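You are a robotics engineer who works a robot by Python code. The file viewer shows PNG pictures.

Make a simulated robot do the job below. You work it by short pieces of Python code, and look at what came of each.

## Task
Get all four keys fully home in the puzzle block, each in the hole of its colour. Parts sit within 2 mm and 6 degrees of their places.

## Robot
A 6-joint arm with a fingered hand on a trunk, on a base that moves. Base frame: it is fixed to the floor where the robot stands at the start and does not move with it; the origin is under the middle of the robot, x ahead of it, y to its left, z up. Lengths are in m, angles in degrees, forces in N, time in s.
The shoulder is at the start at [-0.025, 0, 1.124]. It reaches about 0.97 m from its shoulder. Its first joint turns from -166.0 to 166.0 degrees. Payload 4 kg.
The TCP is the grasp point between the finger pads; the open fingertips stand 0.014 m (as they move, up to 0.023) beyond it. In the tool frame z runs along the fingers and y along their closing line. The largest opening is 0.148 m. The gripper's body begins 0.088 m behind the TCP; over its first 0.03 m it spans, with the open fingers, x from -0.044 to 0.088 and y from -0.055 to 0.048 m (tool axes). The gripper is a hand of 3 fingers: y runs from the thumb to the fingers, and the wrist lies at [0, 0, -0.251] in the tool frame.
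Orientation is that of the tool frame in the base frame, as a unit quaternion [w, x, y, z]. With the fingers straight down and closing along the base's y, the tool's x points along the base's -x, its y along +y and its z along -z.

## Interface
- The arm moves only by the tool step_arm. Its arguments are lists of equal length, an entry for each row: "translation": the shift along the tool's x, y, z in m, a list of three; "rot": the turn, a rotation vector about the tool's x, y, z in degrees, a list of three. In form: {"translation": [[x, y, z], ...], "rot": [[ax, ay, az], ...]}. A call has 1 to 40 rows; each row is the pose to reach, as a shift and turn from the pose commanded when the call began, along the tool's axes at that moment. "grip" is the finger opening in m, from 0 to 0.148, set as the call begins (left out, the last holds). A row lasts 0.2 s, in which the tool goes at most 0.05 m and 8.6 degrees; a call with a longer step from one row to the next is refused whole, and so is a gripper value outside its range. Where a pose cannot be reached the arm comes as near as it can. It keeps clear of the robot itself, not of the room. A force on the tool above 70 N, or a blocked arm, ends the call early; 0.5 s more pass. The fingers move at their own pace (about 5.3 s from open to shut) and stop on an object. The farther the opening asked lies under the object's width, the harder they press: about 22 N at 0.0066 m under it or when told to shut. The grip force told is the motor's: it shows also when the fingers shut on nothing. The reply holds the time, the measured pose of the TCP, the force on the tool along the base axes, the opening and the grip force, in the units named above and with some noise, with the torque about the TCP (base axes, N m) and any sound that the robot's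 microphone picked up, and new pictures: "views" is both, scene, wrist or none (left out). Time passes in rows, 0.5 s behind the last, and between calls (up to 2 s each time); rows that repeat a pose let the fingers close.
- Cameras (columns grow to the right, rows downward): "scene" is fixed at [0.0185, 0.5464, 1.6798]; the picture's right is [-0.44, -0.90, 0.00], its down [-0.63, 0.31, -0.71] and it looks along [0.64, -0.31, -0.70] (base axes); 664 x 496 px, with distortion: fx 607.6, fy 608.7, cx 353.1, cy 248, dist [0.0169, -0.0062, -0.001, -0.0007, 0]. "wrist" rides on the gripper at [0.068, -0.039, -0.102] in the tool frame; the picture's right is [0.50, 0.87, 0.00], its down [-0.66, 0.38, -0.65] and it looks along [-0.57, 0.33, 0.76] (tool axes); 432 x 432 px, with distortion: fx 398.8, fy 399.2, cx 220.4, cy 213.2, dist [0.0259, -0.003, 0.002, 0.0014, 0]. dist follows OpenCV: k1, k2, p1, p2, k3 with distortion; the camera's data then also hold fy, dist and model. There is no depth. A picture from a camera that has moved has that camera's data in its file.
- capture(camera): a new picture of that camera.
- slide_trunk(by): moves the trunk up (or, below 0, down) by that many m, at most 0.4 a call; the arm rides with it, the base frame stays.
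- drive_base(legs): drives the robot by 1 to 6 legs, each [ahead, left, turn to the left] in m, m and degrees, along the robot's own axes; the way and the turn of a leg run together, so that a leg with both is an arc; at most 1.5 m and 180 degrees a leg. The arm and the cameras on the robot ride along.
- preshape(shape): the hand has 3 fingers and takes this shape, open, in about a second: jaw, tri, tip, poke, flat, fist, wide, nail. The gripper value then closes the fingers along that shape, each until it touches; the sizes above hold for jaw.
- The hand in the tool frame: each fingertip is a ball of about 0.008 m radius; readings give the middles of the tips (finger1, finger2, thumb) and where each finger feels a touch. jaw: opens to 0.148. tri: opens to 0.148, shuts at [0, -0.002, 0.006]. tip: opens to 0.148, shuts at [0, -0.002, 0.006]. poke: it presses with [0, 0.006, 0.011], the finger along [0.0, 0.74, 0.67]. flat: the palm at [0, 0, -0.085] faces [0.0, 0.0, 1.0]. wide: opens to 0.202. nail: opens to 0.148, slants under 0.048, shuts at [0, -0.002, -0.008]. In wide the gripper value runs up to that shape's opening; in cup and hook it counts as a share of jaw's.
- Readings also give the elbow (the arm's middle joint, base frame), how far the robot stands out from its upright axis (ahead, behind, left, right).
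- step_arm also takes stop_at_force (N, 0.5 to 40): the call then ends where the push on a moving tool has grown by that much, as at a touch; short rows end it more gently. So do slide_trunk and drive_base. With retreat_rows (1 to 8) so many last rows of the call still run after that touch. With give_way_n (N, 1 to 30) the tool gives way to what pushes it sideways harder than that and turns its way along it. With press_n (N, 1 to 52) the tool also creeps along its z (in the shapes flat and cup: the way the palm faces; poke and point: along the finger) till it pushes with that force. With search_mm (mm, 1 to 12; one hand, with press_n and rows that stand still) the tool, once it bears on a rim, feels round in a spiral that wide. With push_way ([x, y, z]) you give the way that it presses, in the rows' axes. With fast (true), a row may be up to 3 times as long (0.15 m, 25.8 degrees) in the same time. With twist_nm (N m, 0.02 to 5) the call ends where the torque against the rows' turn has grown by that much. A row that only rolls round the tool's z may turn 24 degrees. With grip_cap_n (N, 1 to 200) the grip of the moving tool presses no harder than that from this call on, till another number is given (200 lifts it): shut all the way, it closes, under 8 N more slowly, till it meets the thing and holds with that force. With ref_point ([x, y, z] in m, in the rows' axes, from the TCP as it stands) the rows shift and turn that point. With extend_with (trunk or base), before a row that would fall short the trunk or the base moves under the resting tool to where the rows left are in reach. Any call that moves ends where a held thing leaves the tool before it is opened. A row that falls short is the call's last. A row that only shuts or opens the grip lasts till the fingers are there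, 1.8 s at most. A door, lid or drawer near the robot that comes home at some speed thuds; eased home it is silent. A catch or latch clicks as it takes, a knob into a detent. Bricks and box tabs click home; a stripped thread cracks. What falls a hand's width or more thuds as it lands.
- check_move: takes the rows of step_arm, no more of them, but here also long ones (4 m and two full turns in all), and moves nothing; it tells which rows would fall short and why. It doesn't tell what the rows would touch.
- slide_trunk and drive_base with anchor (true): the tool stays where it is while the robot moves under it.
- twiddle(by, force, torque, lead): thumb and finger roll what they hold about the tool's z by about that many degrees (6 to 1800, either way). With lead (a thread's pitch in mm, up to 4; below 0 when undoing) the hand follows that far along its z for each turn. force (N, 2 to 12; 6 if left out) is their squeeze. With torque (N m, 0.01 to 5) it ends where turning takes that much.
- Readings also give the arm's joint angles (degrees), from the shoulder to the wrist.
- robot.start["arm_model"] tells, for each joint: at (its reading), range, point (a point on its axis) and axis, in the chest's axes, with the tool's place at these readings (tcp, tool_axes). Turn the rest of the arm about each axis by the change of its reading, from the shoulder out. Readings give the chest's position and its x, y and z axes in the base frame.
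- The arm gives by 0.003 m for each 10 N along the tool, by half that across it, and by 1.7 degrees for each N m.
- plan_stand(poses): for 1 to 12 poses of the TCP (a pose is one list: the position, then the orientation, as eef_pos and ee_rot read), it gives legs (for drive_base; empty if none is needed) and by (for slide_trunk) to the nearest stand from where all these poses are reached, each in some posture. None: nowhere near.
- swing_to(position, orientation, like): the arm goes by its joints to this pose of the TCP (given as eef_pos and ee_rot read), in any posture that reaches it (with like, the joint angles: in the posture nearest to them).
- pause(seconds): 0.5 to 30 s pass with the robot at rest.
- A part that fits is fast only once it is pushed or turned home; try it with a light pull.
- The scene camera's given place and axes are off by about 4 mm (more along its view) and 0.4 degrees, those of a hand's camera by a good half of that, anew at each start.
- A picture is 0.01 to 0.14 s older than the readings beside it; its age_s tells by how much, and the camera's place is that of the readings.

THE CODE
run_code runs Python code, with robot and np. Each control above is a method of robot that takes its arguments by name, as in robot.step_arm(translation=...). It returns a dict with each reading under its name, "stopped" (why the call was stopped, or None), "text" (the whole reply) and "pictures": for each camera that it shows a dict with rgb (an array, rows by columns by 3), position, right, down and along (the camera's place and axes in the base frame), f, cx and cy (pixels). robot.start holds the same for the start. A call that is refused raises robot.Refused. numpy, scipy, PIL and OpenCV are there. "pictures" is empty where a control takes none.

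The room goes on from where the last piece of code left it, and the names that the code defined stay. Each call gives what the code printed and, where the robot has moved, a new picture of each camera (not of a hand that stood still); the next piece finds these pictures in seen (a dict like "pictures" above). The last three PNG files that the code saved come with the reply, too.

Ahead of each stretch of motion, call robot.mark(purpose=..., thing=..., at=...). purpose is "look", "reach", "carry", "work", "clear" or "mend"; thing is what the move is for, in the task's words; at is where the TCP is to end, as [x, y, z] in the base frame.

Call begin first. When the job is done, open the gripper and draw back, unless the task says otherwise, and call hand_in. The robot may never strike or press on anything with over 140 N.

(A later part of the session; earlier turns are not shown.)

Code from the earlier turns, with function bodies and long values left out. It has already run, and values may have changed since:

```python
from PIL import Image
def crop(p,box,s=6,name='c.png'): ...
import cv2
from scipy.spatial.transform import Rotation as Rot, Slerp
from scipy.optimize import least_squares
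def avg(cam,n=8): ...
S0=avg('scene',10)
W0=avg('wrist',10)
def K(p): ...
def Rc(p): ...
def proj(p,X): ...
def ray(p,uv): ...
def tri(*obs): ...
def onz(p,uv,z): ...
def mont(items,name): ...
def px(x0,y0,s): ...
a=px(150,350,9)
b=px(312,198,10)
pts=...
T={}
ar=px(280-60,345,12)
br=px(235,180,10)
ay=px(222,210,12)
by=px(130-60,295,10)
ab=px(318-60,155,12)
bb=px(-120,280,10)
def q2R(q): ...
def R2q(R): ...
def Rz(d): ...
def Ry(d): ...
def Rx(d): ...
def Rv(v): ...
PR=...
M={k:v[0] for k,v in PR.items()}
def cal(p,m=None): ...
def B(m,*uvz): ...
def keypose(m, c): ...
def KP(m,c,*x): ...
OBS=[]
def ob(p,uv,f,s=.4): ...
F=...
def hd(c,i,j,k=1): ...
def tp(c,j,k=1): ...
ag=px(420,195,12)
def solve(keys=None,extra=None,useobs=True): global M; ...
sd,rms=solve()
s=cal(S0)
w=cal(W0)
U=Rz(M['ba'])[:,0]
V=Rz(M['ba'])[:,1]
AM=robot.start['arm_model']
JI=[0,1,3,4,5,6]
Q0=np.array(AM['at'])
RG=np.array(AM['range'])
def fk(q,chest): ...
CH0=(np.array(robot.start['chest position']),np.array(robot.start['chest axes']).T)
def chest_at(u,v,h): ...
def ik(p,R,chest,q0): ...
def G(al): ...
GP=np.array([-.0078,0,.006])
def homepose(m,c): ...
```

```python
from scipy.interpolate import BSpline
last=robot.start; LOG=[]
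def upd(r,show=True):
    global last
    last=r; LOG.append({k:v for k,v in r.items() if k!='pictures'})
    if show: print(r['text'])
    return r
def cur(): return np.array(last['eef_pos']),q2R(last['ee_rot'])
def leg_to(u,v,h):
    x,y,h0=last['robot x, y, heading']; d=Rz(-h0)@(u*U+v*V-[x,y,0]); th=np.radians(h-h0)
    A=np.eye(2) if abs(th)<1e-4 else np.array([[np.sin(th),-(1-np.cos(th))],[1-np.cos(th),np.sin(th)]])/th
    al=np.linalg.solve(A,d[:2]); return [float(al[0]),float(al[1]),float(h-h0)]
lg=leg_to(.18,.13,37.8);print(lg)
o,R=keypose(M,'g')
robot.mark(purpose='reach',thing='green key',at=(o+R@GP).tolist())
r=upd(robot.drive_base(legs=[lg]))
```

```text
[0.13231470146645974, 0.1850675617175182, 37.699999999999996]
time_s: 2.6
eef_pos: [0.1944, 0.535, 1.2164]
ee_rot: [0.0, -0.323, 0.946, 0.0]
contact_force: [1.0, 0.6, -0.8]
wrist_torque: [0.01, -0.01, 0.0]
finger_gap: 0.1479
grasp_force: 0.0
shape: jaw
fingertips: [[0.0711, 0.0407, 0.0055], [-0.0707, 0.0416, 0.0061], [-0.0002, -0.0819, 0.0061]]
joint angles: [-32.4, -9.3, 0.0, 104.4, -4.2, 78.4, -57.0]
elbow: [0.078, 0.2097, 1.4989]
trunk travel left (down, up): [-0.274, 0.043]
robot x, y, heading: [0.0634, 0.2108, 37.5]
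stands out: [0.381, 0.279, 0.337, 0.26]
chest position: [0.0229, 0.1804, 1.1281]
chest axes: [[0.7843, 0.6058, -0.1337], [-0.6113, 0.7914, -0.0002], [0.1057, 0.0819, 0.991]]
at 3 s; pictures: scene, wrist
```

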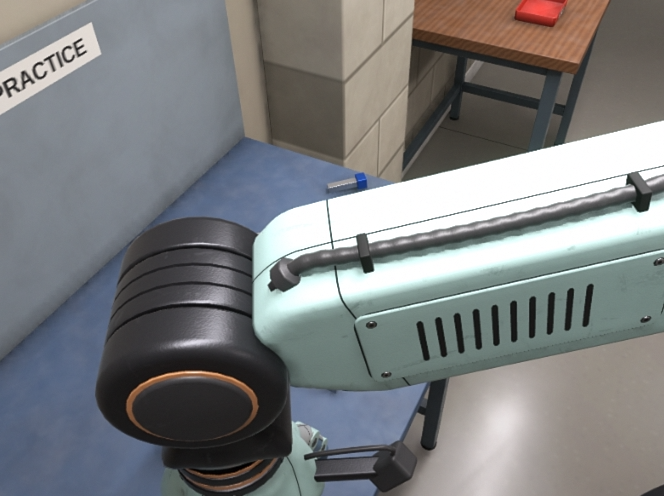

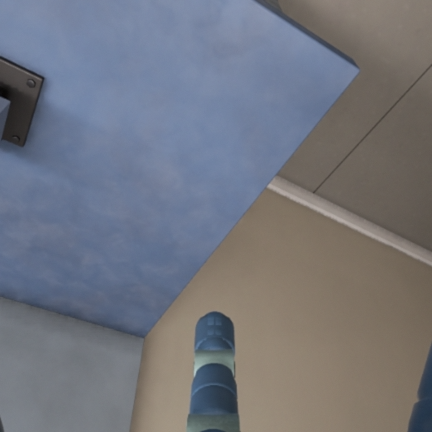

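```python
W1=dict(seen['wrist']);W1['cam']='w'; w=cal(W1)
for n,X in {'corner':onz(w,(358,69),M['tz']),'back':onz(w,(145,337),M['tz']),'wall':onz(w,(272,178),0),'wall2':onz(w,(431,250),0)}.items(): print(n,X@U,X@V)
print('cam in scene',proj(S0,W1['position']))
def path(wps,v=.2,wv=36,start=None,nmin=2,smooth=True):
    """wps: list of (pos,R); inner ones are control points of a smooth curve"""
    p0,R0=start or cur(); ps=np.array([p0]+[w[0] for w in wps]); Rs=[R0]+[w[1] for w in wps]; n=len(ps)
    t=np.linspace(0,1,400); k=min(2 if smooth else 1,n-1)
    kn=np.r_[[0]*k,np.linspace(0,1,n-k+1),[1]*k]
    P=BSpline(kn,ps,k)(t)
    qs=Rot.from_matrix(np.array(Rs)).as_quat()
    for i in range(1,n):
        if qs[i]@qs[i-1]<0: qs[i]*=-1
    Q=Rot.from_quat(BSpline(kn,qs,k)(t))
    dt=np.maximum(np.linalg.norm(np.diff(P,axis=0),axis=1)/v,np.degrees((Q[:-1].inv()*Q[1:]).magnitude())/wv)+1e-9
    S=np.r_[0,np.cumsum(dt)]; N=max(nmin,int(np.ceil(S[-1]/.2)))
    while True:
        prof=np.array([min(1,(i+1)/2.2,(N-i)/2.6) for i in range(N)])
        if prof.sum()*.2>=S[-1]: break
        N+=1
    ti=np.interp(np.cumsum(prof)/prof.sum()*S[-1],S,t)
    return list(zip(BSpline(kn,ps,k)(ti),Rot.from_quat(BSpline(kn,qs,k)(ti)).as_matrix()))
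def rows(poses,start=None):
    p0,R0=start or cur()
    return dict(translation=[(R0.T@(p-p0)).tolist() for p,R in poses],rot=[np.degrees(Rot.from_matrix(R0.T@R).as_rotvec()).tolist() for p,R in poses])
def chest(): return np.array(last['chest position']),np.array(last['chest axes']).T
def simq(poses,q=None,every=3):
    q=np.array(last['joint angles']) if q is None else q
    for i,(p,R) in enumerate(poses):
        q,e=ik(p,R,chest(),q)
        if i%every==0 or i==len(poses)-1: print(i,p.round(3),q.round(0),round(e,3))
    return q
def snap(cam,n=6):
    p=avg(cam,n);p['cam']=cam[0];p['tool']=cur();p['tips']=np.array(last['fingertips']);return p
o,R=keypose(M,'g'); Rg=R@G(106.5); pg=o+R@GP
p0,R0=cur()
pl=path([(pg+[0,0,.25]+.1*V,Rg),(pg+[0,0,.06],Rg)],v=.23)
print(len(pl)); simq(pl); print(robot.check_move(**rows(pl))['text'])
```

```text
corner 0.4807827667940862 0.4800085637883146
back 1.0942417288233595 0.48210594007138324
wall 1.1268045931927828 0.9142379908146604
wall2 1.1009630935459713 1.7952122066182947
cam in scene [[374.3021 477.1997]]
19
0 [0.208 0.52  1.214] [-29. -10.   0. 106.  -4.  78. -57.] 0.0
3 [0.297 0.423 1.196] [ -5. -14.   0. 112.  -1.  76. -63.] 0.0
6 [0.387 0.323 1.172] [ 19.  -9.   0. 110.   2.  72. -68.] 0.0
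9 [0.477 0.225 1.14 ] [ 37.   4.   0. 102.   4.  70. -65.] 0.0
12 [0.563 0.129 1.096] [ 47.  20.   0.  87.   5.  70. -59.] 0.0
15 [0.641 0.04  1.028] [ 54.  40.   0.  66.   5.  72. -53.] 0.0
18 [ 0.682 -0.009  0.955] [ 56.  55.   0.  50.   5.  73. -51.] 0.0
every row is in reach
fingertips at the last pose, as now bent (base frame): [[0.68, 0.071, 0.947], [0.753, -0.051, 0.945], [0.611, -0.053, 0.952]]
at 3 s; pictures: scene, wrist
```

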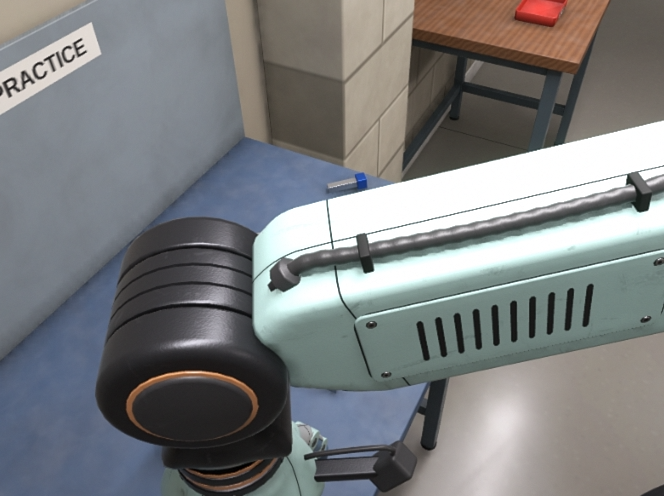

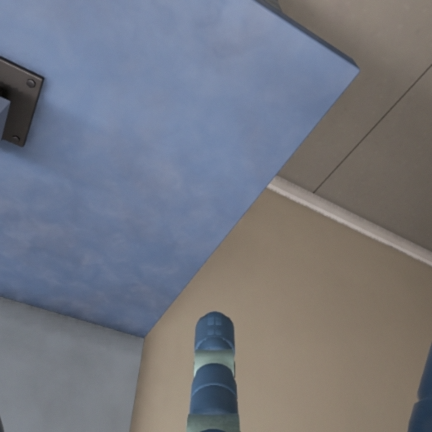

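```python
def go(poses,show=True,start=None,**kw):
    return upd(robot.step_arm(**rows(poses,start),**kw),show)
robot.mark(purpose='reach',thing='green key',at=pg.tolist())
r=go(pl,grip=0.044)
print(pl[-1][0],R2q(pl[-1][1]))
W2=snap('wrist');S2=snap('scene')
mont([(W2,(0,0,432,432),3)],'a.png');mont([(S2,(390,120,560,270),7)],'b.png')
```

```text
time_s: 6.9
eef_pos: [0.6816, -0.0105, 0.9534]
ee_rot: [-0.019, 0.49, 0.872, -0.016]
contact_force: [0.4, 0.4, 0.9]
wrist_torque: [0.0, 0.0, -0.02]
finger_gap: 0.0422
grasp_force: 0.0
shape: jaw
fingertips: [[0.0252, 0.0155, 0.0056], [-0.0254, 0.0153, 0.0064], [0.0002, -0.0301, 0.0051]]
joint angles: [56.4, 55.0, 0.0, 50.0, 5.2, 73.3, -51.5]
elbow: [0.375, 0.108, 1.2821]
joints allow a turn about the tool's z of: [220.0, -120.0]
trunk travel left (down, up): [-0.274, 0.043]
robot x, y, heading: [0.0634, 0.2111, 37.5]
stands out: [0.416, 0.279, 0.336, 0.621]
chest position: [0.023, 0.1804, 1.1281]
chest axes: [[0.7841, 0.6061, -0.1336], [-0.6116, 0.7912, 0.0], [0.1057, 0.0817, 0.991]]
[ 0.6818 -0.0094  0.9547] [np.float64(-0.01868344975297558), np.float64(0.49052892837468626), np.float64(0.8710362649614612), np.float64(-0.0181142003659379)]
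at 7 s; pictures: scene, wrist, a.png, b.png
```

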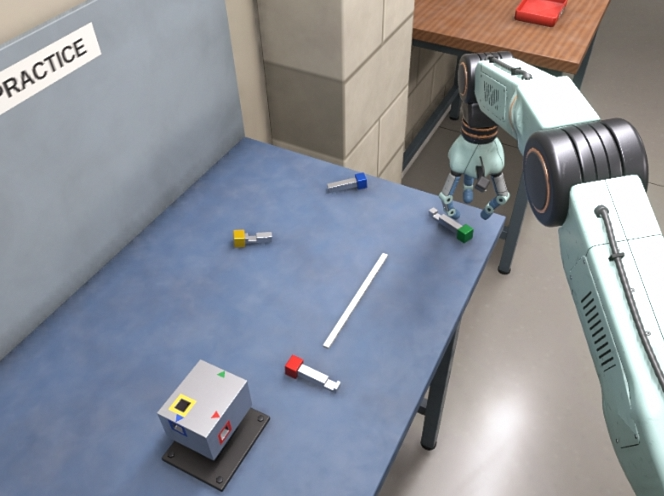

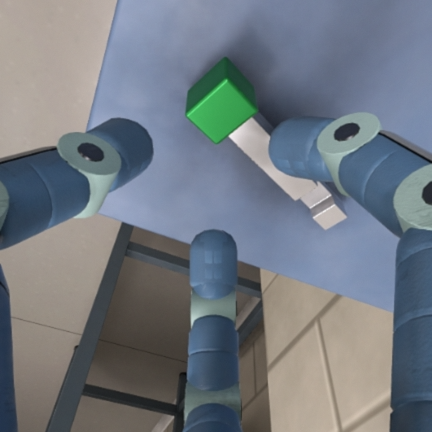

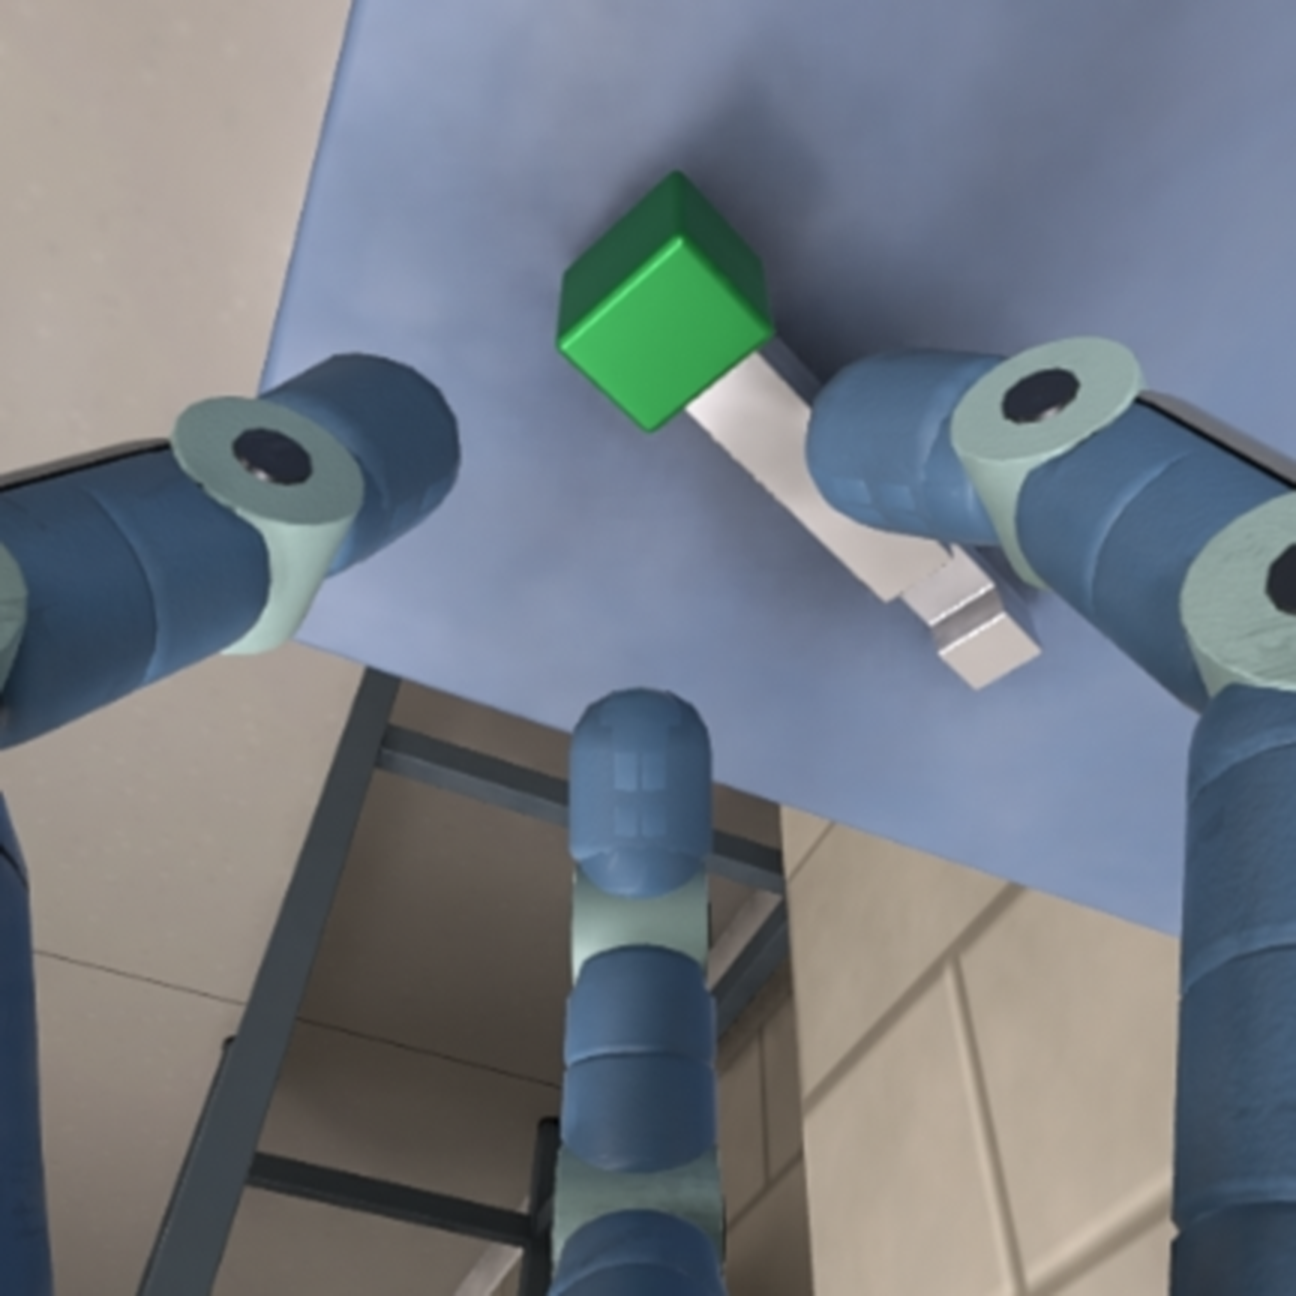

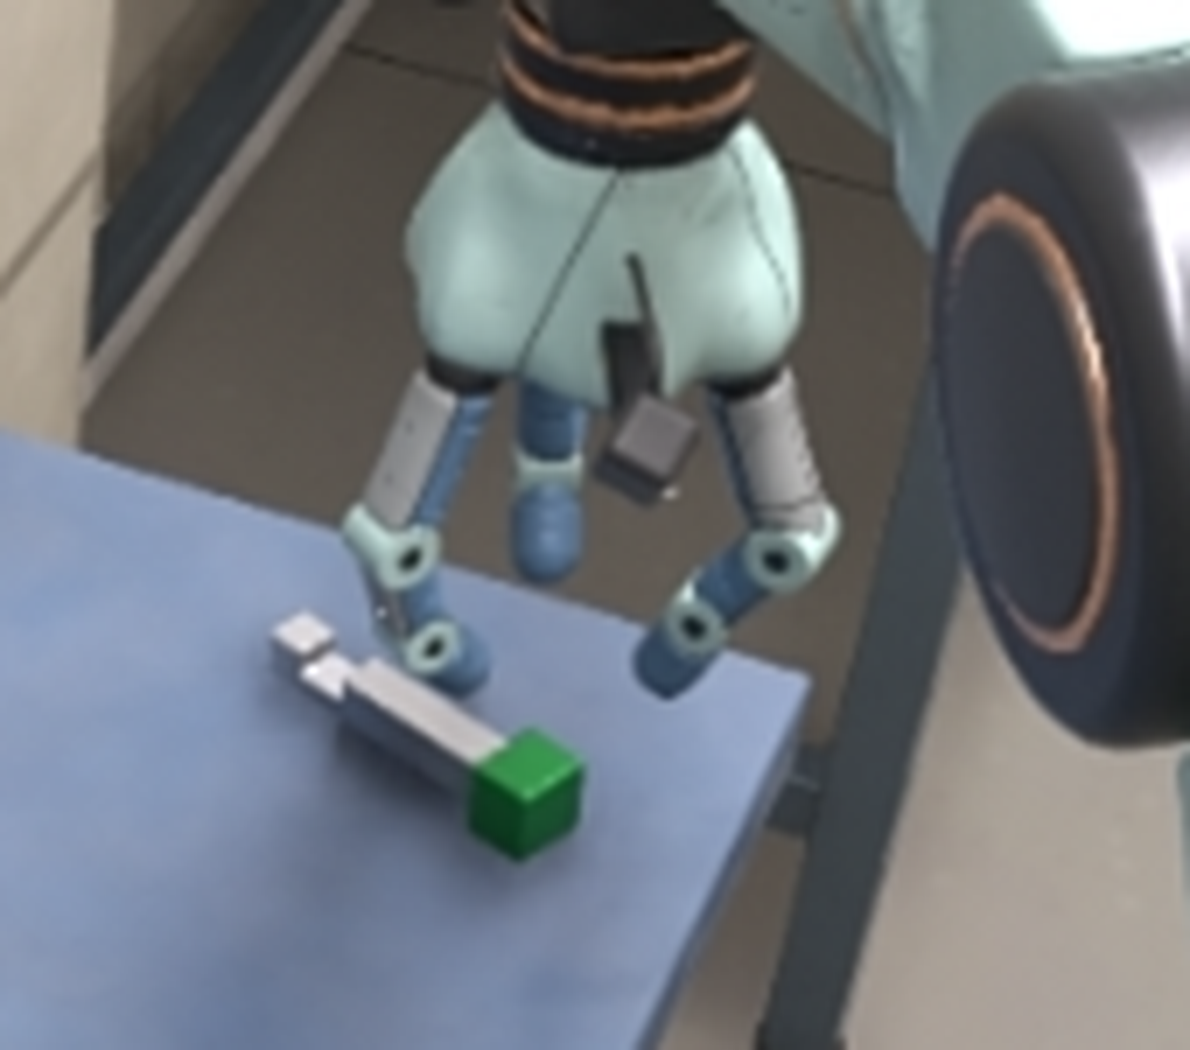

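```python
from scipy.ndimage import map_coordinates, gaussian_filter
aw=px(0,0,3);asn=px(390,120,7)
for f,uv in [(hd('g',1,1,-1),(677,167)),(hd('g',1,1),(680,238)),(hd('g',1,-1),(555,347)),(hd('g',0,-1),(649,436)),(hd('g',0,1),(776,332)),(hd('g',1,-1,-1),(563,274)),(tp('g',1),(1042,651)),(tp('g',-1),(977,690))]: ob(W2,aw(*uv),f,.7)
sd,rms=solve();print(rms)
def pm(sd): print('; '.join('%s %.4f±%.4f'%(k,M[k],sd[k]) for k in sd))
pm(sd)
p,R=W2['tool']
for n,u,v in [('thDIP',(273,457),(694,626)),('f1DIP',(1041,395),(434,649)),('f1PIP',(1315,575),(410,558))]:
    X,e=tri((cal(W2),aw(*u)),(cal(S2),asn(*v)));x=R.T@(X-p);print(n,x,Rz(90 if n[0]=='t' else -30)@x,e)
o,d=ray(cal(S2),asn(776,561));o=R.T@(o-p);d=R.T@d;print('thPIP',o+d*(.01-o[0])/d[0])
print((proj(cal(W2),p+W2['tips']@R.T)+.5)*3,(proj(cal(S2),p+W2['tips']@R.T)+.5-[390,120])*7)
o,Rk=keypose(M,'g')
for uv in [(889,602),(938,653),(1003,614)]:
    oo,d=ray(cal(W2),aw(*uv));oo=Rk.T@(oo-o);d=Rk.T@d;print(oo+d*(M['sw']-oo[2])/d[2])
```

```text
0.5394853883766273
tz 0.8816±0.0029; bx 0.4816±0.0020; by 0.4734±0.0024; bz 0.9910±0.0027; ba 37.7904±0.2366; LU 0.0748±0.0006; LV 0.0901±0.0005; LZ 0.0605±0.0006; gu 0.0350±0.0006; gz -0.0446±0.0011; rv 0.0601±0.0004; rz -0.0369±0.0004; yu 0.0531±0.0004; yv 0.0670±0.0004; bu 0.0463±0.0005; bzz -0.0144±0.0014; fo 0.0126±0.0001; fi 0.0075±0.0030; hw 0.0116±0.0001; hl 0.0190±0.0003; sw 0.0069±0.0002; Lg 0.0804±0.0011; Lr 0.0664±0.0007; Ly 0.0505±0.0007; Lb 0.0600±0.0007; gX 0.6826±0.0015; gY -0.0050±0.0013; gA 13.6883±0.2899; gP 3.9045±0.5542; rX 0.5311±0.0019; rY 0.3855±0.0022; rA 218.0843±0.4082; rP 4.9888±0.8331; yX 0.8410±0.0029; yY 0.3681±0.0025; yA -105.8828±1.0332; yP 5.4481±0.9450; bX 0.9001±0.0027; bY 0.1079±0.0021; bA 80.4280±1.3416; bP 3.3389±0.9879; st0 -0.0006±0.0024; sr0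 0.2549±0.1147; wt0 0.0013±0.0015; wr0 -0.2248±0.1175; st1 -0.0007±0.0022; sr1 -0.0033±0.1311; wt1 -0.0003±0.0015; wr1 -0.0763±0.1303; st2 0.0069±0.0038; sr2 0.2678±0.1815; wt2 -0.0021±0.0021; wr2 -0.1396±0.1369
thDIP [ 0.0083 -0.0415 -0.0158] [ 0.0415  0.0083 -0.0158] [0.0002, 0.0002]
f1DIP [ 0.0428  0.0135 -0.0098] [ 0.0438 -0.0097 -0.0098] [0.0003, 0.0003]
f1PIP [ 0.0512  0.0186 -0.042 ] [ 0.0536 -0.0095 -0.042 ] [0.0001, 0.0001]
thPIP [ 0.01   -0.0597 -0.0447]
[[904.3387 459.003 ]
 [662.7906 747.0304]
 [406.8192 454.2767]] [[451.0699 654.5766]
 [535.4732 552.8732]
 [655.7203 657.7522]]
[ 0.0531 -0.0063  0.0069]
[ 0.0684 -0.0068  0.0069]
[0.0685 0.0062 0.0069]
at 7 s; pictures: none, as the robot has not moved
```

```python
W0['tool']=(np.array(robot.start['eef_pos']),q2R(robot.start['ee_rot']));W0['tips']=np.array(robot.start['fingertips'])
W1['tool']=(np.array(LOG[0]['eef_pos']),q2R(LOG[0]['ee_rot']))
for w in (W0,W1,W2):
    p,R=w['tool']; print(R.T@(w['position']-p),(Rc(w)@R).ravel(), w['position']-p-R@[.068,-.039,-.102])
print(seen['wrist']['position'],W2['position'])
print(last['eef_pos'],last['ee_rot'],fk(np.array(last['joint angles']),chest())[0])
print({k:v for k,v in robot.capture(camera='wrist').items() if k!='pictures'})
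```

```text
[ 0.0698 -0.0376 -0.1009] [ 0.5013  0.8653  0.0005 -0.6546  0.3797 -0.6537 -0.5658  0.3274  0.7567] [-0.0018  0.0014 -0.0011]
[ 0.0703 -0.0392 -0.1014] [ 0.4984  0.867   0.001  -0.6551  0.3774 -0.6546 -0.5679  0.3256  0.756 ] [-0.0017 -0.0016 -0.0006]
[ 0.0689 -0.0405 -0.1008] [ 0.498   0.8672  0.0004 -0.6563  0.3772 -0.6535 -0.5668  0.3252  0.7569] [-0.0018 -0.0001 -0.0011]
[0.6162 0.0282 1.0572] [0.6162 0.0282 1.0572]
[0.6816, -0.0105, 0.9534] [-0.019, 0.49, 0.872, -0.016] [ 0.6821 -0.0106  0.9537]
{'stopped': None, 'text': 'taken', 'taken': ''}
at 7 s; pictures: none, as the robot has not moved
```

```python
MP=np.array([.068,-.0392,-.1015]); _a=np.array([-.566,.3268,.7567]);_a/=np.linalg.norm(_a);_r=np.array([.5,.8660254,0]);MR=np.array([_r,np.cross(_a,_r),_a]);u_,s_,v_=np.linalg.svd(MR);MR=u_@v_
def addp(k,v,s): PR[k]=(v,s);M[k]=v
for k in range(2):
    addp('ox%d'%k,0,.002);addp('oy%d'%k,0,.002);addp('oa%d'%k,0,.15)
STAND=1;W0['st']=0;W1['st']=1;W2['st']=1
def toolw(p,m=None):
    m=m or M;k=p['st']
    if 'tc' not in p:
        R=Rc(p).T@MR;p['tc']=(p['position']-R@MP,R)
    t,R=p['tc'];A=Rz(m['oa%d'%k]);return A@t+[m['ox%d'%k],m['oy%d'%k],0],A@R
def cal(p,m=None):
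    m=m or M;c=p['cam'];q={k:p[k] for k in ('f','fy','cx','cy','dist')}
    if c=='w':
        t,Rt=toolw(p,m);R=MR@Rt.T;pos=t+Rt@MP
    else: R=Rc(p);pos=p['position']
    q['position']=pos+R.T@np.array([m[c+'t%d'%i] for i in range(3)])
    q['right'],q['down'],q['along']=Rv([m[c+'r%d'%i] for i in range(3)])@R;return q
def snap(cam,n=6):
    p=avg(cam,n);p['cam']=cam[0];p['tool']=cur();p['tips']=np.array(last['fingertips']);p['st']=STAND;return p
def TL(m,p,x):
    t,R=toolw(p,m);return t+np.array(x)@R.T
addp('rf',.0086,.0005)
for c,n in {'g':.0605,'r':.053,'y':.014}.items(): addp('N'+c,n,.005)
addp('nw',.0077,.001)
def boxedges(lo,hi):
    E=[]
    for ax in range(3):
        o=[i for i in range(3) if i!=ax]
        for s0 in (lo,hi):
            for s1 in (lo,hi):
                A=np.zeros(3);Bb=np.zeros(3);A[ax]=lo[ax];Bb[ax]=hi[ax];A[o[0]]=Bb[o[0]]=s0[o[0]];A[o[1]]=Bb[o[1]]=s1[o[1]];E.append((A,Bb))
    return E
def keygeom(m,c):
    h=m['hw']-.0003;s=m['sw'];L=m['L'+c]
    bx=[([-m['hl']+.0003,-h,-h],[-.0003,h,h])];E=boxedges(*bx[0])
    if c=='b': prof=[(0,s),(L,s),(L,-s),(0,-s)];bx.append(([0,-s,-s],[L,s,s]))
    else:
        a,b=m['N'+c]-m['nw'],m['N'+c]+m['nw'];prof=[(0,s),(a,s),(a,0),(b,0),(b,s),(L,s),(L,-s),(0,-s)]
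        bx+=[([0,-s,-s],[a,s,s]),([0,-s,-s],[L,s,0]),([b,-s,-s],[L,s,s])]
    for i in range(len(prof)-1):
        for y in (-s,s): E.append(([prof[i][0],y,prof[i][1]],[prof[i+1][0],y,prof[i+1][1]]))
    for x,z in prof[1:-1]: E.append(([x,-s,z],[x,s,z]))
    return np.array(E,float),bx
def blockgeom(m):
    bx=[([0,0,-m['LZ']],[m['LU'],m['LV'],0])];E=boxedges(*bx[0]);I=np.eye(3)
    for o,e1,e2 in [([m['gu'],0,m['gz']],I[0],I[2]),([0,m['rv'],m['rz']],I[1],I[2]),([m['yu'],m['yv'],0],I[0],I[1]),([m['bu'],m['LV'],m['bzz']],I[0],I[2])]:
        for h in (m['fo'],m['fi']):
            cs=[np.array(o)+h*(i*e1+j*e2) for i,j in ((-1,-1),(1,-1),(1,1),(-1,1))]
            E+=[(cs[i],cs[(i+1)%4]) for i in range(4)]
    return np.array(E,float),bx
def blockpose(m): return B(m,0,0,0),Rz(m['ba'])
OB_BLOCK=(blockpose,blockgeom)
def OB_KEY(c): return (lambda m:keypose(m,c),lambda m:keygeom(m,c))
def fingers(w):
    out=[]
    for t in w['tips']:
        r=np.hypot(t[0],t[1]);d=np.array([t[0],t[1],0])/r;k=(.082-r)/.052
        ch=[t,d*(.08*(1-k)+.043*k)+[0,0,-.013],d*(.07*(1-k)+.056*k)+[0,0,-.043],d*.038+[0,0,-.095]]
        for i in range(3):
            for s in np.linspace(0,1,8): out.append(ch[i]*(1-s)+ch[i+1]*s)
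    return TL(M,w,np.array(out))
def visible(X,C,objs,fing=None,fr=.0115):
    ok=np.ones(len(X),bool)
    for pf,gf in objs:
        o,R=pf(M);x=(X-o)@R;d=(C-o)@R-x
        for lo,hi in gf(M)[1]:
            t1=(np.array(lo)+2e-5-x)/d;t2=(np.array(hi)-2e-5-x)/d
            tn=np.minimum(t1,t2).max(1);tf=np.maximum(t1,t2).min(1);ok&=~((tf>tn)&(tf>0)&(tn<1))
    if fing is not None:
        d=C-X;L=np.linalg.norm(d,axis=1);d=d/L[:,None]
        for f in fing:
            s=((f-X)*d).sum(1);ok&=~((np.linalg.norm(X+s[:,None]*d-f,axis=1)<fr)&(s>-.004)&(s<L))
    return ok
def samples(p,obj,occl=(),fw=None,step=3):
    c=cal(p);o,R=obj[0](M);E=o+obj[1](M)[0]@R.T;ei=[];ts=[]
    for i,(A,Bb) in enumerate(E):
        if min((A-c['position'])@c['along'],(Bb-c['position'])@c['along'])<.02: continue
        l=np.linalg.norm(np.diff(proj(c,[A,Bb]),axis=0))
        if l<4.5: continue
        n=int(min(25,max(1,(l-4)/step)));ts+=list((2+(l-4)*(np.arange(n)+.5)/n)/l);ei+=[i]*n
    ei=np.array(ei);ts=np.array(ts);D=E[ei,1]-E[ei,0];X=E[ei,0]+D*ts[:,None];uv=proj(c,X);d=proj(c,X+D*.01)-uv;d/=np.linalg.norm(d,axis=1)[:,None]
    fw=p if p['cam']=='w' else fw;H,Wd=p['rgb'].shape[:2]
    ok=visible(X,c['position'],[obj]+list(occl),fingers(fw) if fw is not None else None)&(uv[:,0]>3)&(uv[:,1]>3)&(uv[:,0]<Wd-4)&(uv[:,1]<H-4)
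    return ei[ok],ts[ok],uv[ok],np.c_[-d[ok,1],d[ok,0]]
def findedges(p,obj,occl=(),fw=None,rng=2.5,thr=9,skip=()):
    ei,ts,uv,n=samples(p,obj,occl,fw);s=np.arange(-rng-.5,rng+.51,.1)
    if 'g' not in p: p['g']=gaussian_filter(p.get('f32',p['rgb']).astype(float),(.6,.6,0))
    Q=uv[:,None,:]+n[:,None,:]*s[None,:,None]
    I=np.stack([map_coordinates(p['g'][...,k],[Q[...,1],Q[...,0]],order=3,mode='nearest') for k in range(3)],-1)
    g=np.linalg.norm(I[:,10:]-I[:,:-10],axis=2);j=g.argmax(1);ok=(j>0)&(j<g.shape[1]-1)&(g.max(1)>thr)&~np.isin(ei,skip)
    dd=np.linalg.norm(uv[:,None]-uv[None],axis=2)+1e3*(ei[:,None]==ei[None]);ok&=dd.min(1)>2.2
    return dict(p=p,obj=obj,ei=ei[ok],ts=ts[ok],uv=(uv+n*s[5:-5][j][:,None])[ok],n=n[ok])
def eres(e,m):
    o,R=e['obj'][0](m);E=e['obj'][1](m)[0][e['ei']];X=o+(E[:,0]+(E[:,1]-E[:,0])*e['ts'][:,None])@R.T
    return ((proj(cal(e['p'],m),X)-e['uv'])*e['n']).sum(1)
EDG={}
def tipsnom(w):
    r=np.hypot(w['tips'][:,0],w['tips'][:,1]).mean();return np.array([[.866*r,.5*r,.0058],[-.866*r,.5*r,.0058],[0,-r,.0058]])
TANG=[(W2,2,aw(459,440)),(W2,0,aw(806,445)),(W2,1,aw(571,760)),(W2,1,aw(711,760)),(W2,1,aw(641,688)),(W0,1,(195,331)),(W0,1,(234,331)),(W0,1,(214.5,311.5))]
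def extra(m):
    r=[eres(e,m)/e.get('s',.7) for e in EDG.values()];t=[]
    for w,i,uv in TANG:
        o,d=ray(cal(w,m),uv);t.append((np.linalg.norm(np.cross(TL(m,w,tipsnom(w)[i])-o,d))-m['rf'])/.0004)
    return np.concatenate(r+[t])
def overlay(p,objs,box=None,s=3,name='a.png',fw=None,es=()):
    box=box or (0,0,p['rgb'].shape[1],p['rgb'].shape[0]);im=Image.fromarray(p['rgb']).crop(box);im=np.array(im.resize((im.width*s,im.height*s),Image.BICUBIC))
    for obj in objs:
        for u in samples(p,obj,[o for o in objs if o is not obj],fw,2)[2]: cv2.circle(im,tuple(int(x) for x in ((u+.5-box[:2])*s-.5)*16),20,(255,0,255),-1,cv2.LINE_AA,4)
    for e in es:
        for u in e['uv']: cv2.circle(im,tuple(int(x) for x in ((u+.5-box[:2])*s-.5)*16),16,(0,255,255),-1,cv2.LINE_AA,4)
    Image.fromarray(im).save(name)
sd,rms=solve(extra=extra)
for it in range(2):
    for n,p,obj in [('S0B',S0,OB_BLOCK),('W0B',W0,OB_BLOCK),('W2g',W2,OB_KEY('g'))]+[('S0'+c,S0,OB_KEY(c)) for c in 'gryb']+[('W0'+c,W0,OB_KEY(c)) for c in 'ryb']:
        EDG[n]=findedges(p,obj,rng=2.5 if p is W2 else 1.5)
    sd,rms=solve(extra=extra);print(rms)
pm(sd);print({k:(len(e['ei']),eres(e,M).std().round(2)) for k,e in EDG.items()},extra(M)[-8:])
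overlay(W2,[OB_KEY('g')],(160,40,370,250),5,'a.png',es=[EDG['W2g']]);overlay(S0,[OB_BLOCK],(150,350,270,470),9,'b.png')
print(toolw(W2)[0],toolw(W0)[0])
```

```text
0.5497884122789319
0.5588695305378535
tz 0.8767±0.0018; bx 0.4828±0.0021; by 0.4749±0.0021; bz 0.9857±0.0015; ba 37.8029±0.2027; LU 0.0756±0.0004; LV 0.0902±0.0004; LZ 0.0599±0.0003; gu 0.0354±0.0006; gz -0.0445±0.0011; rv 0.0601±0.0003; rz -0.0367±0.0003; yu 0.0536±0.0003; yv 0.0671±0.0003; bu 0.0466±0.0004; bzz -0.0140±0.0010; fo 0.0127±0.0001; fi 0.0073±0.0002; hw 0.0118±0.0001; hl 0.0195±0.0002; sw 0.0069±0.0001; Lg 0.0812±0.0008; Lr 0.0662±0.0006; Ly 0.0503±0.0006; Lb 0.0597±0.0006; gX 0.6858±0.0022; gY -0.0056±0.0020; gA 13.4817±0.2374; gP 4.6759±0.2519; rX 0.5321±0.0021; rY 0.3864±0.0019; rA 218.0483±0.3357; rP 4.8281±0.6664; yX 0.8435±0.0031; yY 0.3693±0.0023; yA -105.7713±0.9626; yP 5.4518±0.8581; bX 0.9038±0.0031; bY 0.1089±0.0023; bA 80.9594±1.2406; bP 3.2502±0.8682; st0 -0.0013±0.0022; sr0 0.2002±0.0930; wt0 0.0030±0.0004; wr0 -0.1107±0.1009; st1 0.0019±0.0019; sr1 0.0401±0.1302; wt1 -0.0023±0.0005; wr1 0.0718±0.1200; st2 0.0067±0.0034; sr2 0.3730±0.1601; wt2 0.0029±0.0014; wr2 -0.0962±0.1171; ox0 -0.0013±0.0016; oy0 -0.0003±0.0016; oa0 -0.0166±0.1246; ox1 0.0010±0.0017; oy1 -0.0002±0.0017; oa1 -0.0324±0.1316; rf 0.0086±0.0002; Ng 0.0607±0.0006; Nr 0.0529±0.0007; Ny 0.0146±0.0007; nw 0.0078±0.0002
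{'S0B': (170, np.float64(0.2)), 'W0B': (139, np.float64(0.24)), 'W2g': (146, np.float64(0.53)), 'S0g': (29, np.float64(0.29)), 'S0r': (36, np.float64(0.39)), 'S0y': (21, np.float64(0.35)), 'S0b': (31, np.float64(0.51)), 'W0r': (34, np.float64(0.18)), 'W0y': (18, np.float64(0.36)), 'W0b': (36, np.float64(0.46))} [-1.1367 -0.3696 -0.0924  0.4277 -0.3259  0.7473  0.6137  0.1276]
[ 0.6809 -0.0112  0.9528] [0.296  0.1744 1.2153]
at 7 s; pictures: a.png, b.png
```

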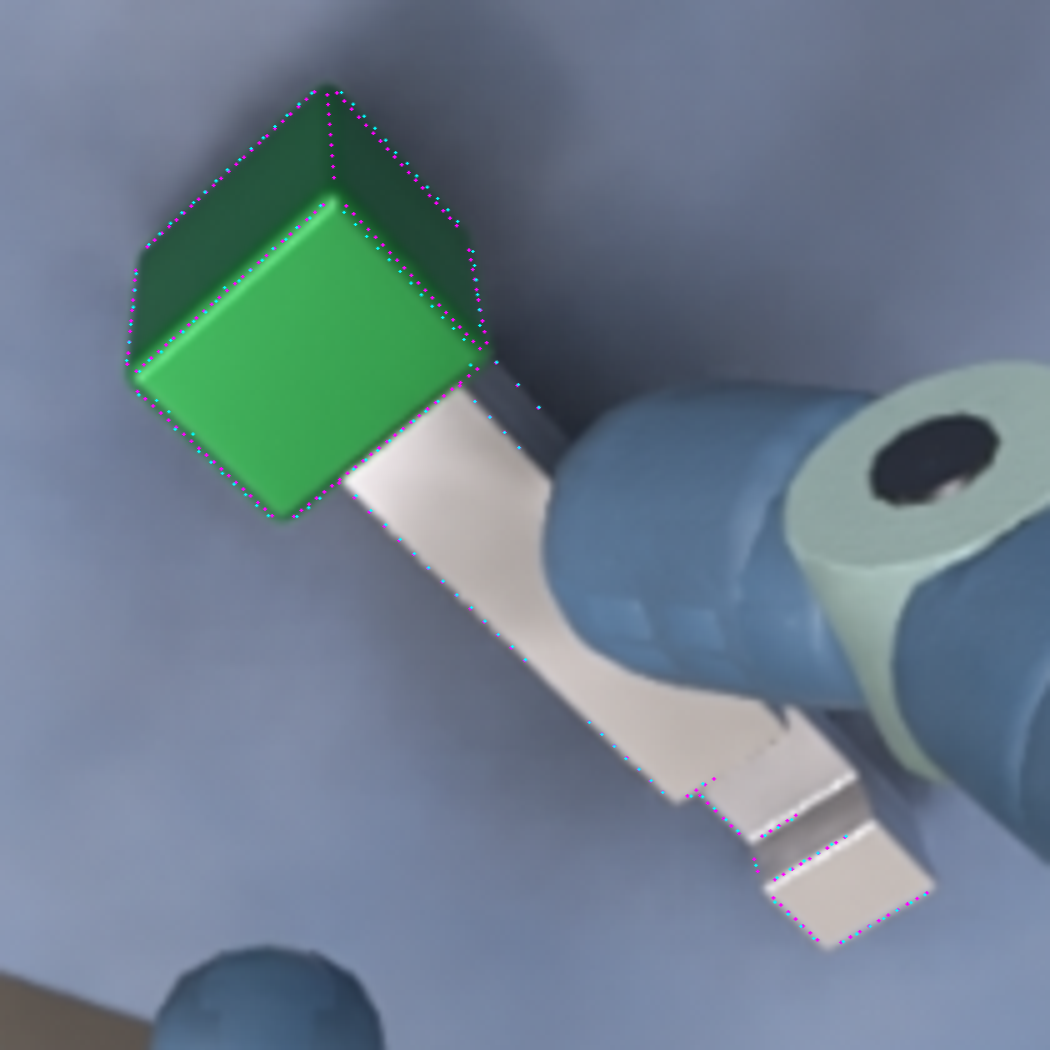

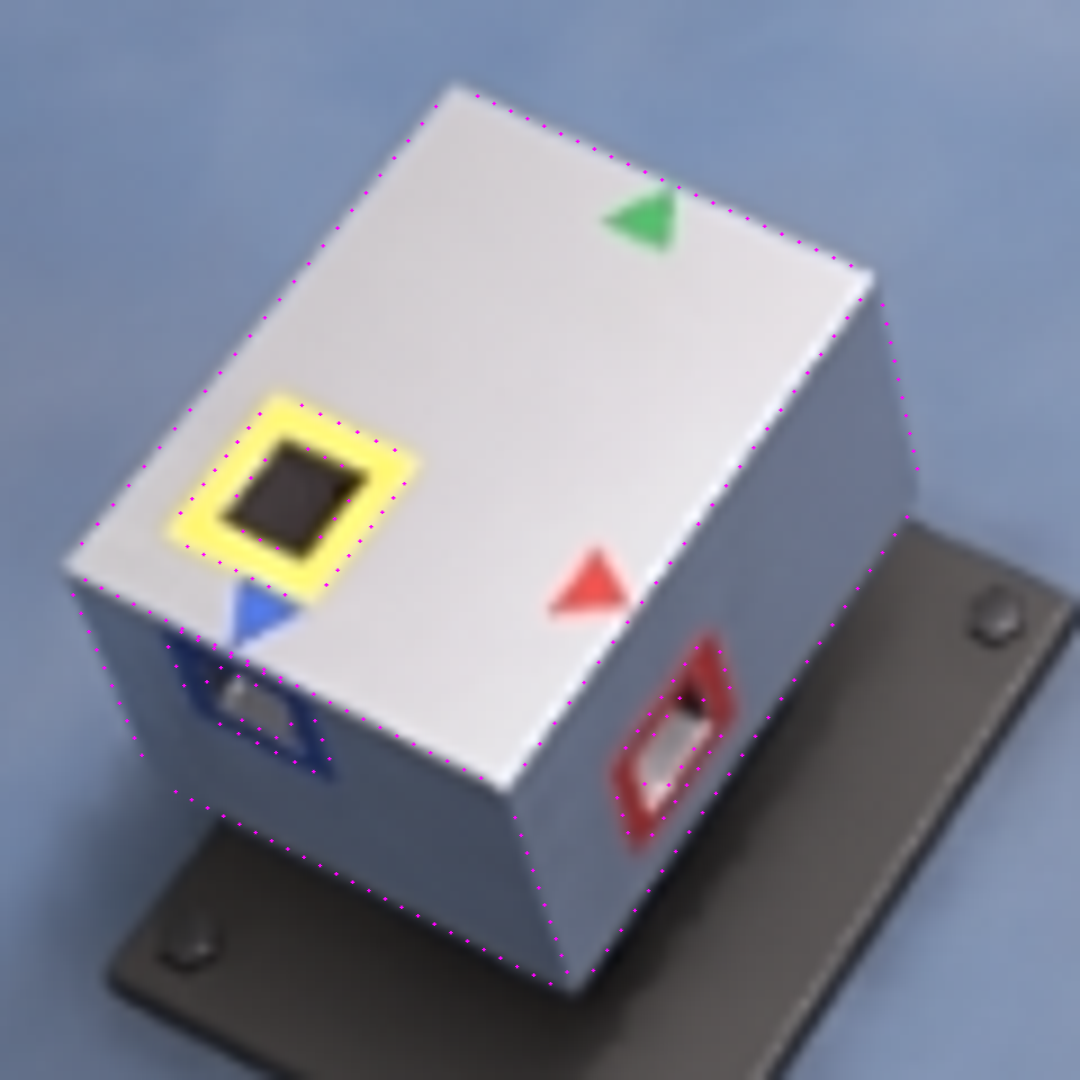

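```python
_extra0=extra
def extra(m):
    return np.r_[_extra0(m),[(m[c+'P']-np.degrees((m['hw']-m['sw'])/m['L'+c]))/.1 for c in 'grb']]
for it in range(2):
    EDG['W2g']=findedges(W2,OB_KEY('g'),rng=2); sd,rms=solve(extra=extra)
pm(sd)
o,R=keypose(M,'g');Rg=R@G(106.5);GP=np.array([-.008,0,.0068]);pg=o+R@GP
st=toolw(W2);print(pg,st[0])
pl=path([(pg+[0,0,.03],Rg),(pg,Rg)],v=.07,start=st)
r=go(pl,start=st)
W3=snap('wrist');print(toolw(W3)[0]-pg)
overlay(W3,[OB_KEY('g')],None,3,'a.png')
```

```text
tz 0.8763±0.0018; bx 0.4834±0.0021; by 0.4758±0.0020; bz 0.9859±0.0015; ba 37.7386±0.2013; LU 0.0758±0.0004; LV 0.0904±0.0004; LZ 0.0600±0.0003; gu 0.0354±0.0006; gz -0.0445±0.0011; rv 0.0602±0.0003; rz -0.0367±0.0003; yu 0.0537±0.0003; yv 0.0672±0.0003; bu 0.0467±0.0004; bzz -0.0140±0.0010; fo 0.0127±0.0001; fi 0.0073±0.0002; hw 0.0119±0.0001; hl 0.0195±0.0002; sw 0.0068±0.0001; Lg 0.0802±0.0007; Lr 0.0666±0.0005; Ly 0.0504±0.0006; Lb 0.0601±0.0006; gX 0.6863±0.0022; gY -0.0050±0.0020; gA 13.7986±0.2249; gP 3.7701±0.1310; rX 0.5328±0.0021; rY 0.3872±0.0019; rA 217.8770±0.3050; rP 4.3318±0.1223; yX 0.8450±0.0030; yY 0.3700±0.0023; yA -105.8164±0.9615; yP 5.5034±0.8581; bX 0.9046±0.0030; bY 0.1088±0.0023; bA 78.9369±0.6332; bP 4.7638±0.1244; st0 -0.0013±0.0022; sr0 0.2352±0.0915; wt0 0.0028±0.0004; wr0 -0.0142±0.0960; st1 0.0010±0.0019; sr1 0.0817±0.1302; wt1 -0.0025±0.0005; wr1 -0.0031±0.1174; st2 0.0055±0.0033; sr2 0.2960±0.1559; wt2 0.0030±0.0014; wr2 -0.1613±0.1177; ox0 -0.0017±0.0017; oy0 -0.0002±0.0016; oa0 -0.0580±0.1260; ox1 0.0011±0.0018; oy1 -0.0002±0.0017; oa1 0.0178±0.1305; rf 0.0086±0.0002; Ng 0.0600±0.0006; Nr 0.0531±0.0006; Ny 0.0146±0.0007; nw 0.0077±0.0002
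[ 0.679  -0.0068  0.8955] [ 0.681  -0.0106  0.9528]
time_s: 8.4
eef_pos: [0.6797, -0.0068, 0.8966]
ee_rot: [-0.022, 0.497, 0.867, -0.023]
contact_force: [-0.5, -0.3, 1.2]
wrist_torque: [-0.05, -0.02, 0.0]
finger_gap: 0.0423
grasp_force: 0.1
shape: jaw
fingertips: [[0.0252, 0.0155, 0.0056], [-0.0254, 0.0153, 0.0064], [0.0002, -0.0301, 0.0051]]
touch: [-, [-0.0217, 0.0189, 0.0155], -]
joint angles: [55.3, 58.9, 0.0, 51.6, 4.5, 68.3, -49.8]
elbow: [0.3855, 0.1101, 1.257]
joints allow a turn about the tool's z of: [220.0, -120.0]
trunk travel left (down, up): [-0.274, 0.043]
robot x, y, heading: [0.0634, 0.2111, 37.5]
stands out: [0.423, 0.279, 0.336, 0.618]
chest position: [0.0229, 0.1804, 1.1281]
chest axes: [[0.7841, 0.6061, -0.1336], [-0.6116, 0.7912, 0.0], [0.1057, 0.0817, 0.991]]
[ 0.0013 -0.0001  0.002 ]
at 8 s; pictures: scene, wrist, a.png
```

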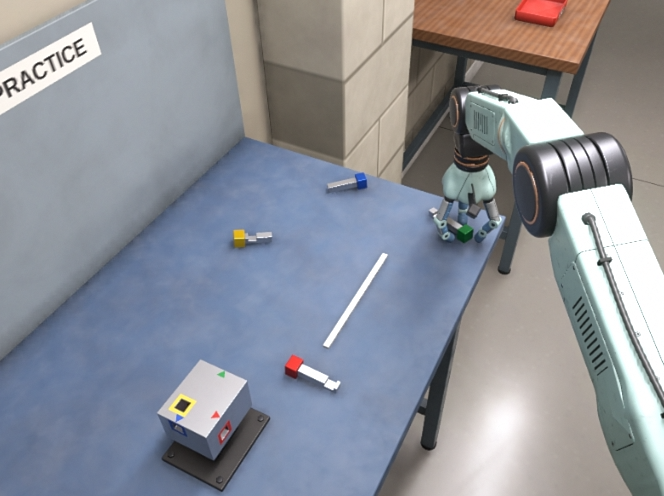

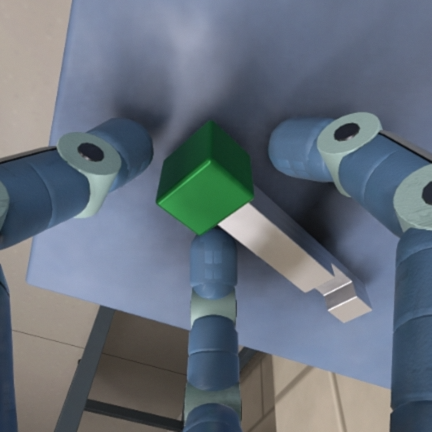

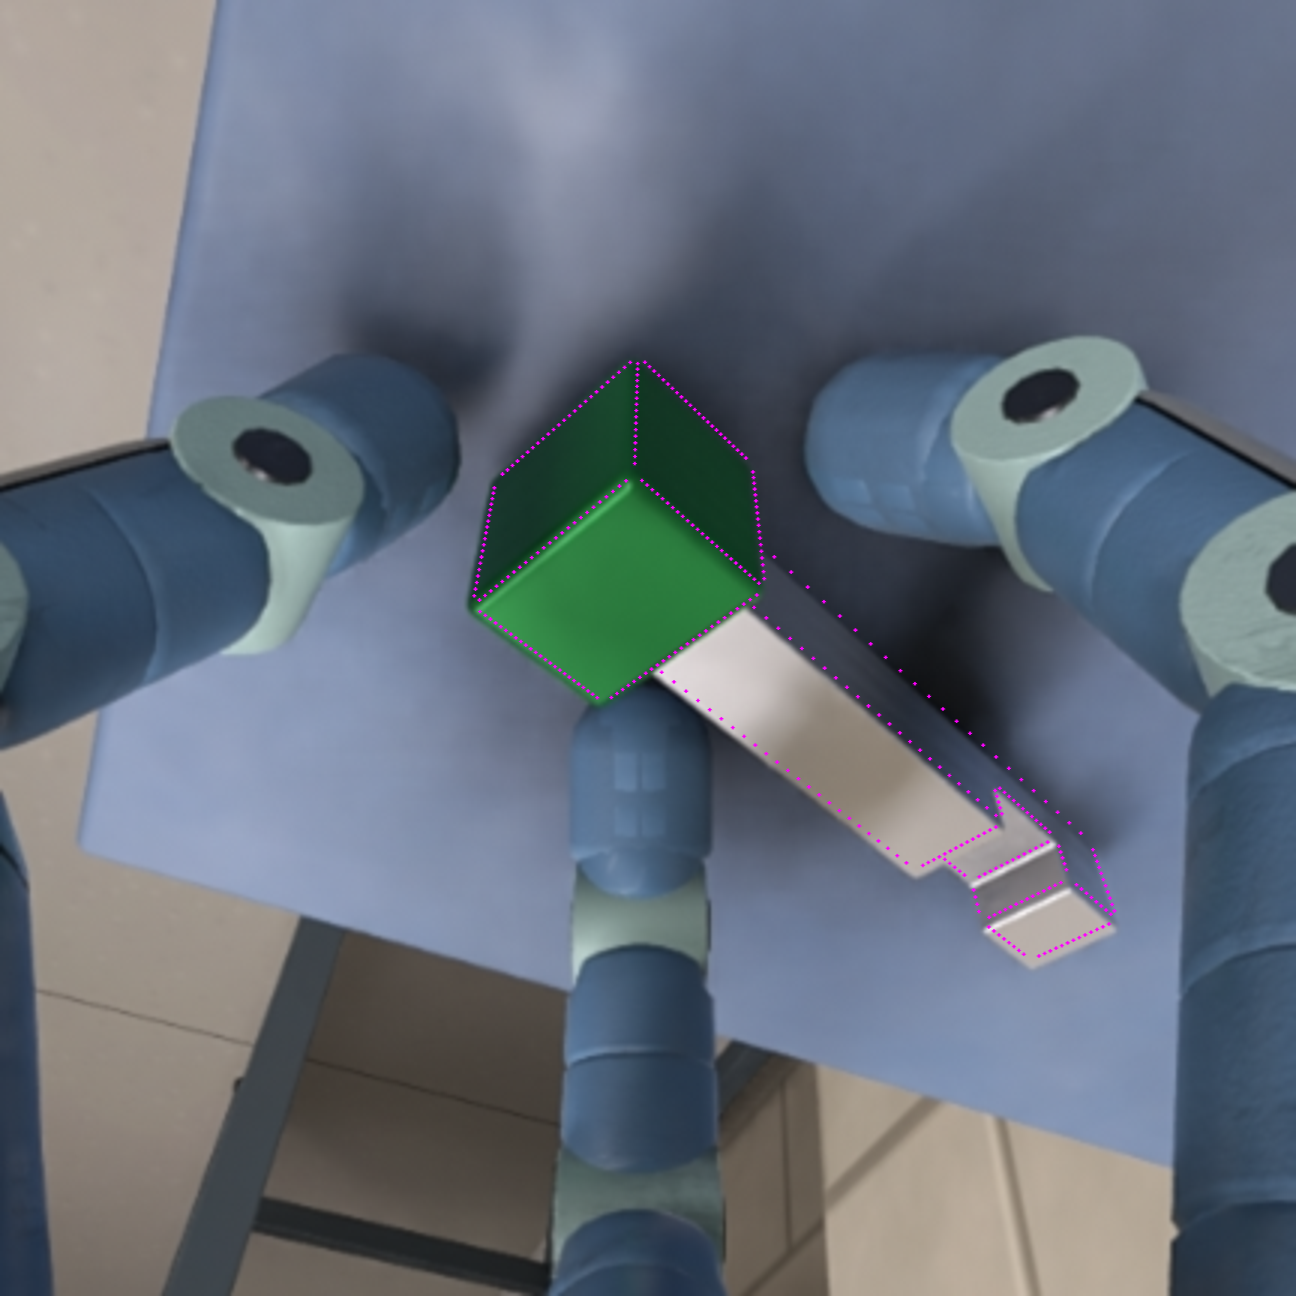

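```python
OBS[:]=[o for o in OBS if o[0] is not W2]
for it in range(3):
    EDG['W3g']=findedges(W3,OB_KEY('g'),rng=4 if it==0 else 2);EDG['W2g']=findedges(W2,OB_KEY('g'),rng=2); sd,rms=solve(extra=extra)
pm(sd);print({k:(len(e['ei']),float(eres(e,M).std().round(2))) for k,e in EDG.items()},extra(M)[-11:])
o,R=keypose(M,'g');t,Rt=toolw(W3);print('tcp in key',R.T@(t-o),'tips',(TL(M,W3,tipsnom(W3))-o)@R,TL(M,W3,tipsnom(W3))[:,2]-M['tz'])
print(np.degrees(Rot.from_matrix(R.T@Rt@G(106.5).T).as_rotvec()))
print(fk(np.array(last['joint angles']),chest())[0],t)
overlay(W3,[OB_KEY('g')],(140,100,390,340),4,'a.png')
```

```text
tz 0.8814±0.0011; bx 0.4810±0.0020; by 0.4715±0.0018; bz 0.9893±0.0012; ba 37.8173±0.1996; LU 0.0747±0.0003; LV 0.0892±0.0003; LZ 0.0593±0.0003; gu 0.0350±0.0006; gz -0.0441±0.0011; rv 0.0595±0.0002; rz -0.0363±0.0002; yu 0.0530±0.0003; yv 0.0664±0.0003; bu 0.0461±0.0004; bzz -0.0139±0.0010; fo 0.0125±0.0001; fi 0.0072±0.0002; hw 0.0116±0.0000; hl 0.0189±0.0001; sw 0.0067±0.0000; Lg 0.0791±0.0003; Lr 0.0659±0.0004; Ly 0.0499±0.0005; Lb 0.0595±0.0005; gX 0.6823±0.0019; gY -0.0038±0.0019; gA 13.6231±0.2085; gP 4.2494±0.1471; rX 0.5300±0.0019; rY 0.3841±0.0018; rA 217.9543±0.3071; rP 4.3012±0.1108; yX 0.8378±0.0024; yY 0.3672±0.0022; yA -105.6169±0.9697; yP 5.4936±0.8619; bX 0.8976±0.0023; bY 0.1090±0.0023; bA 79.1241±0.6200; bP 4.7330±0.1122; st0 0.0002±0.0021; sr0 0.1938±0.0792; wt0 0.0029±0.0003; wr0 -0.1623±0.0775; st1 0.0014±0.0017; sr1 0.0023±0.1279; wt1 -0.0022±0.0005; wr1 0.0481±0.1018; st2 0.0132±0.0028; sr2 0.4199±0.1538; wt2 0.0023±0.0014; wr2 -0.0609±0.1057; ox0 -0.0000±0.0015; oy0 0.0005±0.0016; oa0 -0.0643±0.1270; ox1 -0.0003±0.0016; oy1 -0.0002±0.0017; oa1 0.0223±0.1293; rf 0.0086±0.0002; Ng 0.0592±0.0002; Nr 0.0525±0.0006; Ny 0.0146±0.0007; nw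 0.0075±0.0001
{'S0B': (170, 0.2), 'W0B': (139, 0.23), 'W2g': (145, 0.62), 'S0g': (29, 0.35), 'S0r': (36, 0.46), 'S0y': (21, 0.37), 'S0b': (31, 0.55), 'W0r': (34, 0.21), 'W0y': (18, 0.36), 'W0b': (36, 0.49), 'W3g': (238, 0.46)} [-1.4288 -0.4795  0.0024  0.4937 -0.2097  0.7192  0.7622  0.0368  6.7687  0.1225 -0.194 ]
tcp in key [-0.0043 -0.0021  0.0042] tips [[ 0.0025  0.0268 -0.0017]
 [ 0.0175 -0.0225 -0.0013]
 [-0.0328 -0.0108 -0.0019]] [0.0098 0.009  0.0121]
[-0.1987 -0.6645  0.374 ]
[ 0.6814 -0.0069  0.8972] [ 0.6788 -0.0068  0.8975]
at 8 s; pictures: a.png
```

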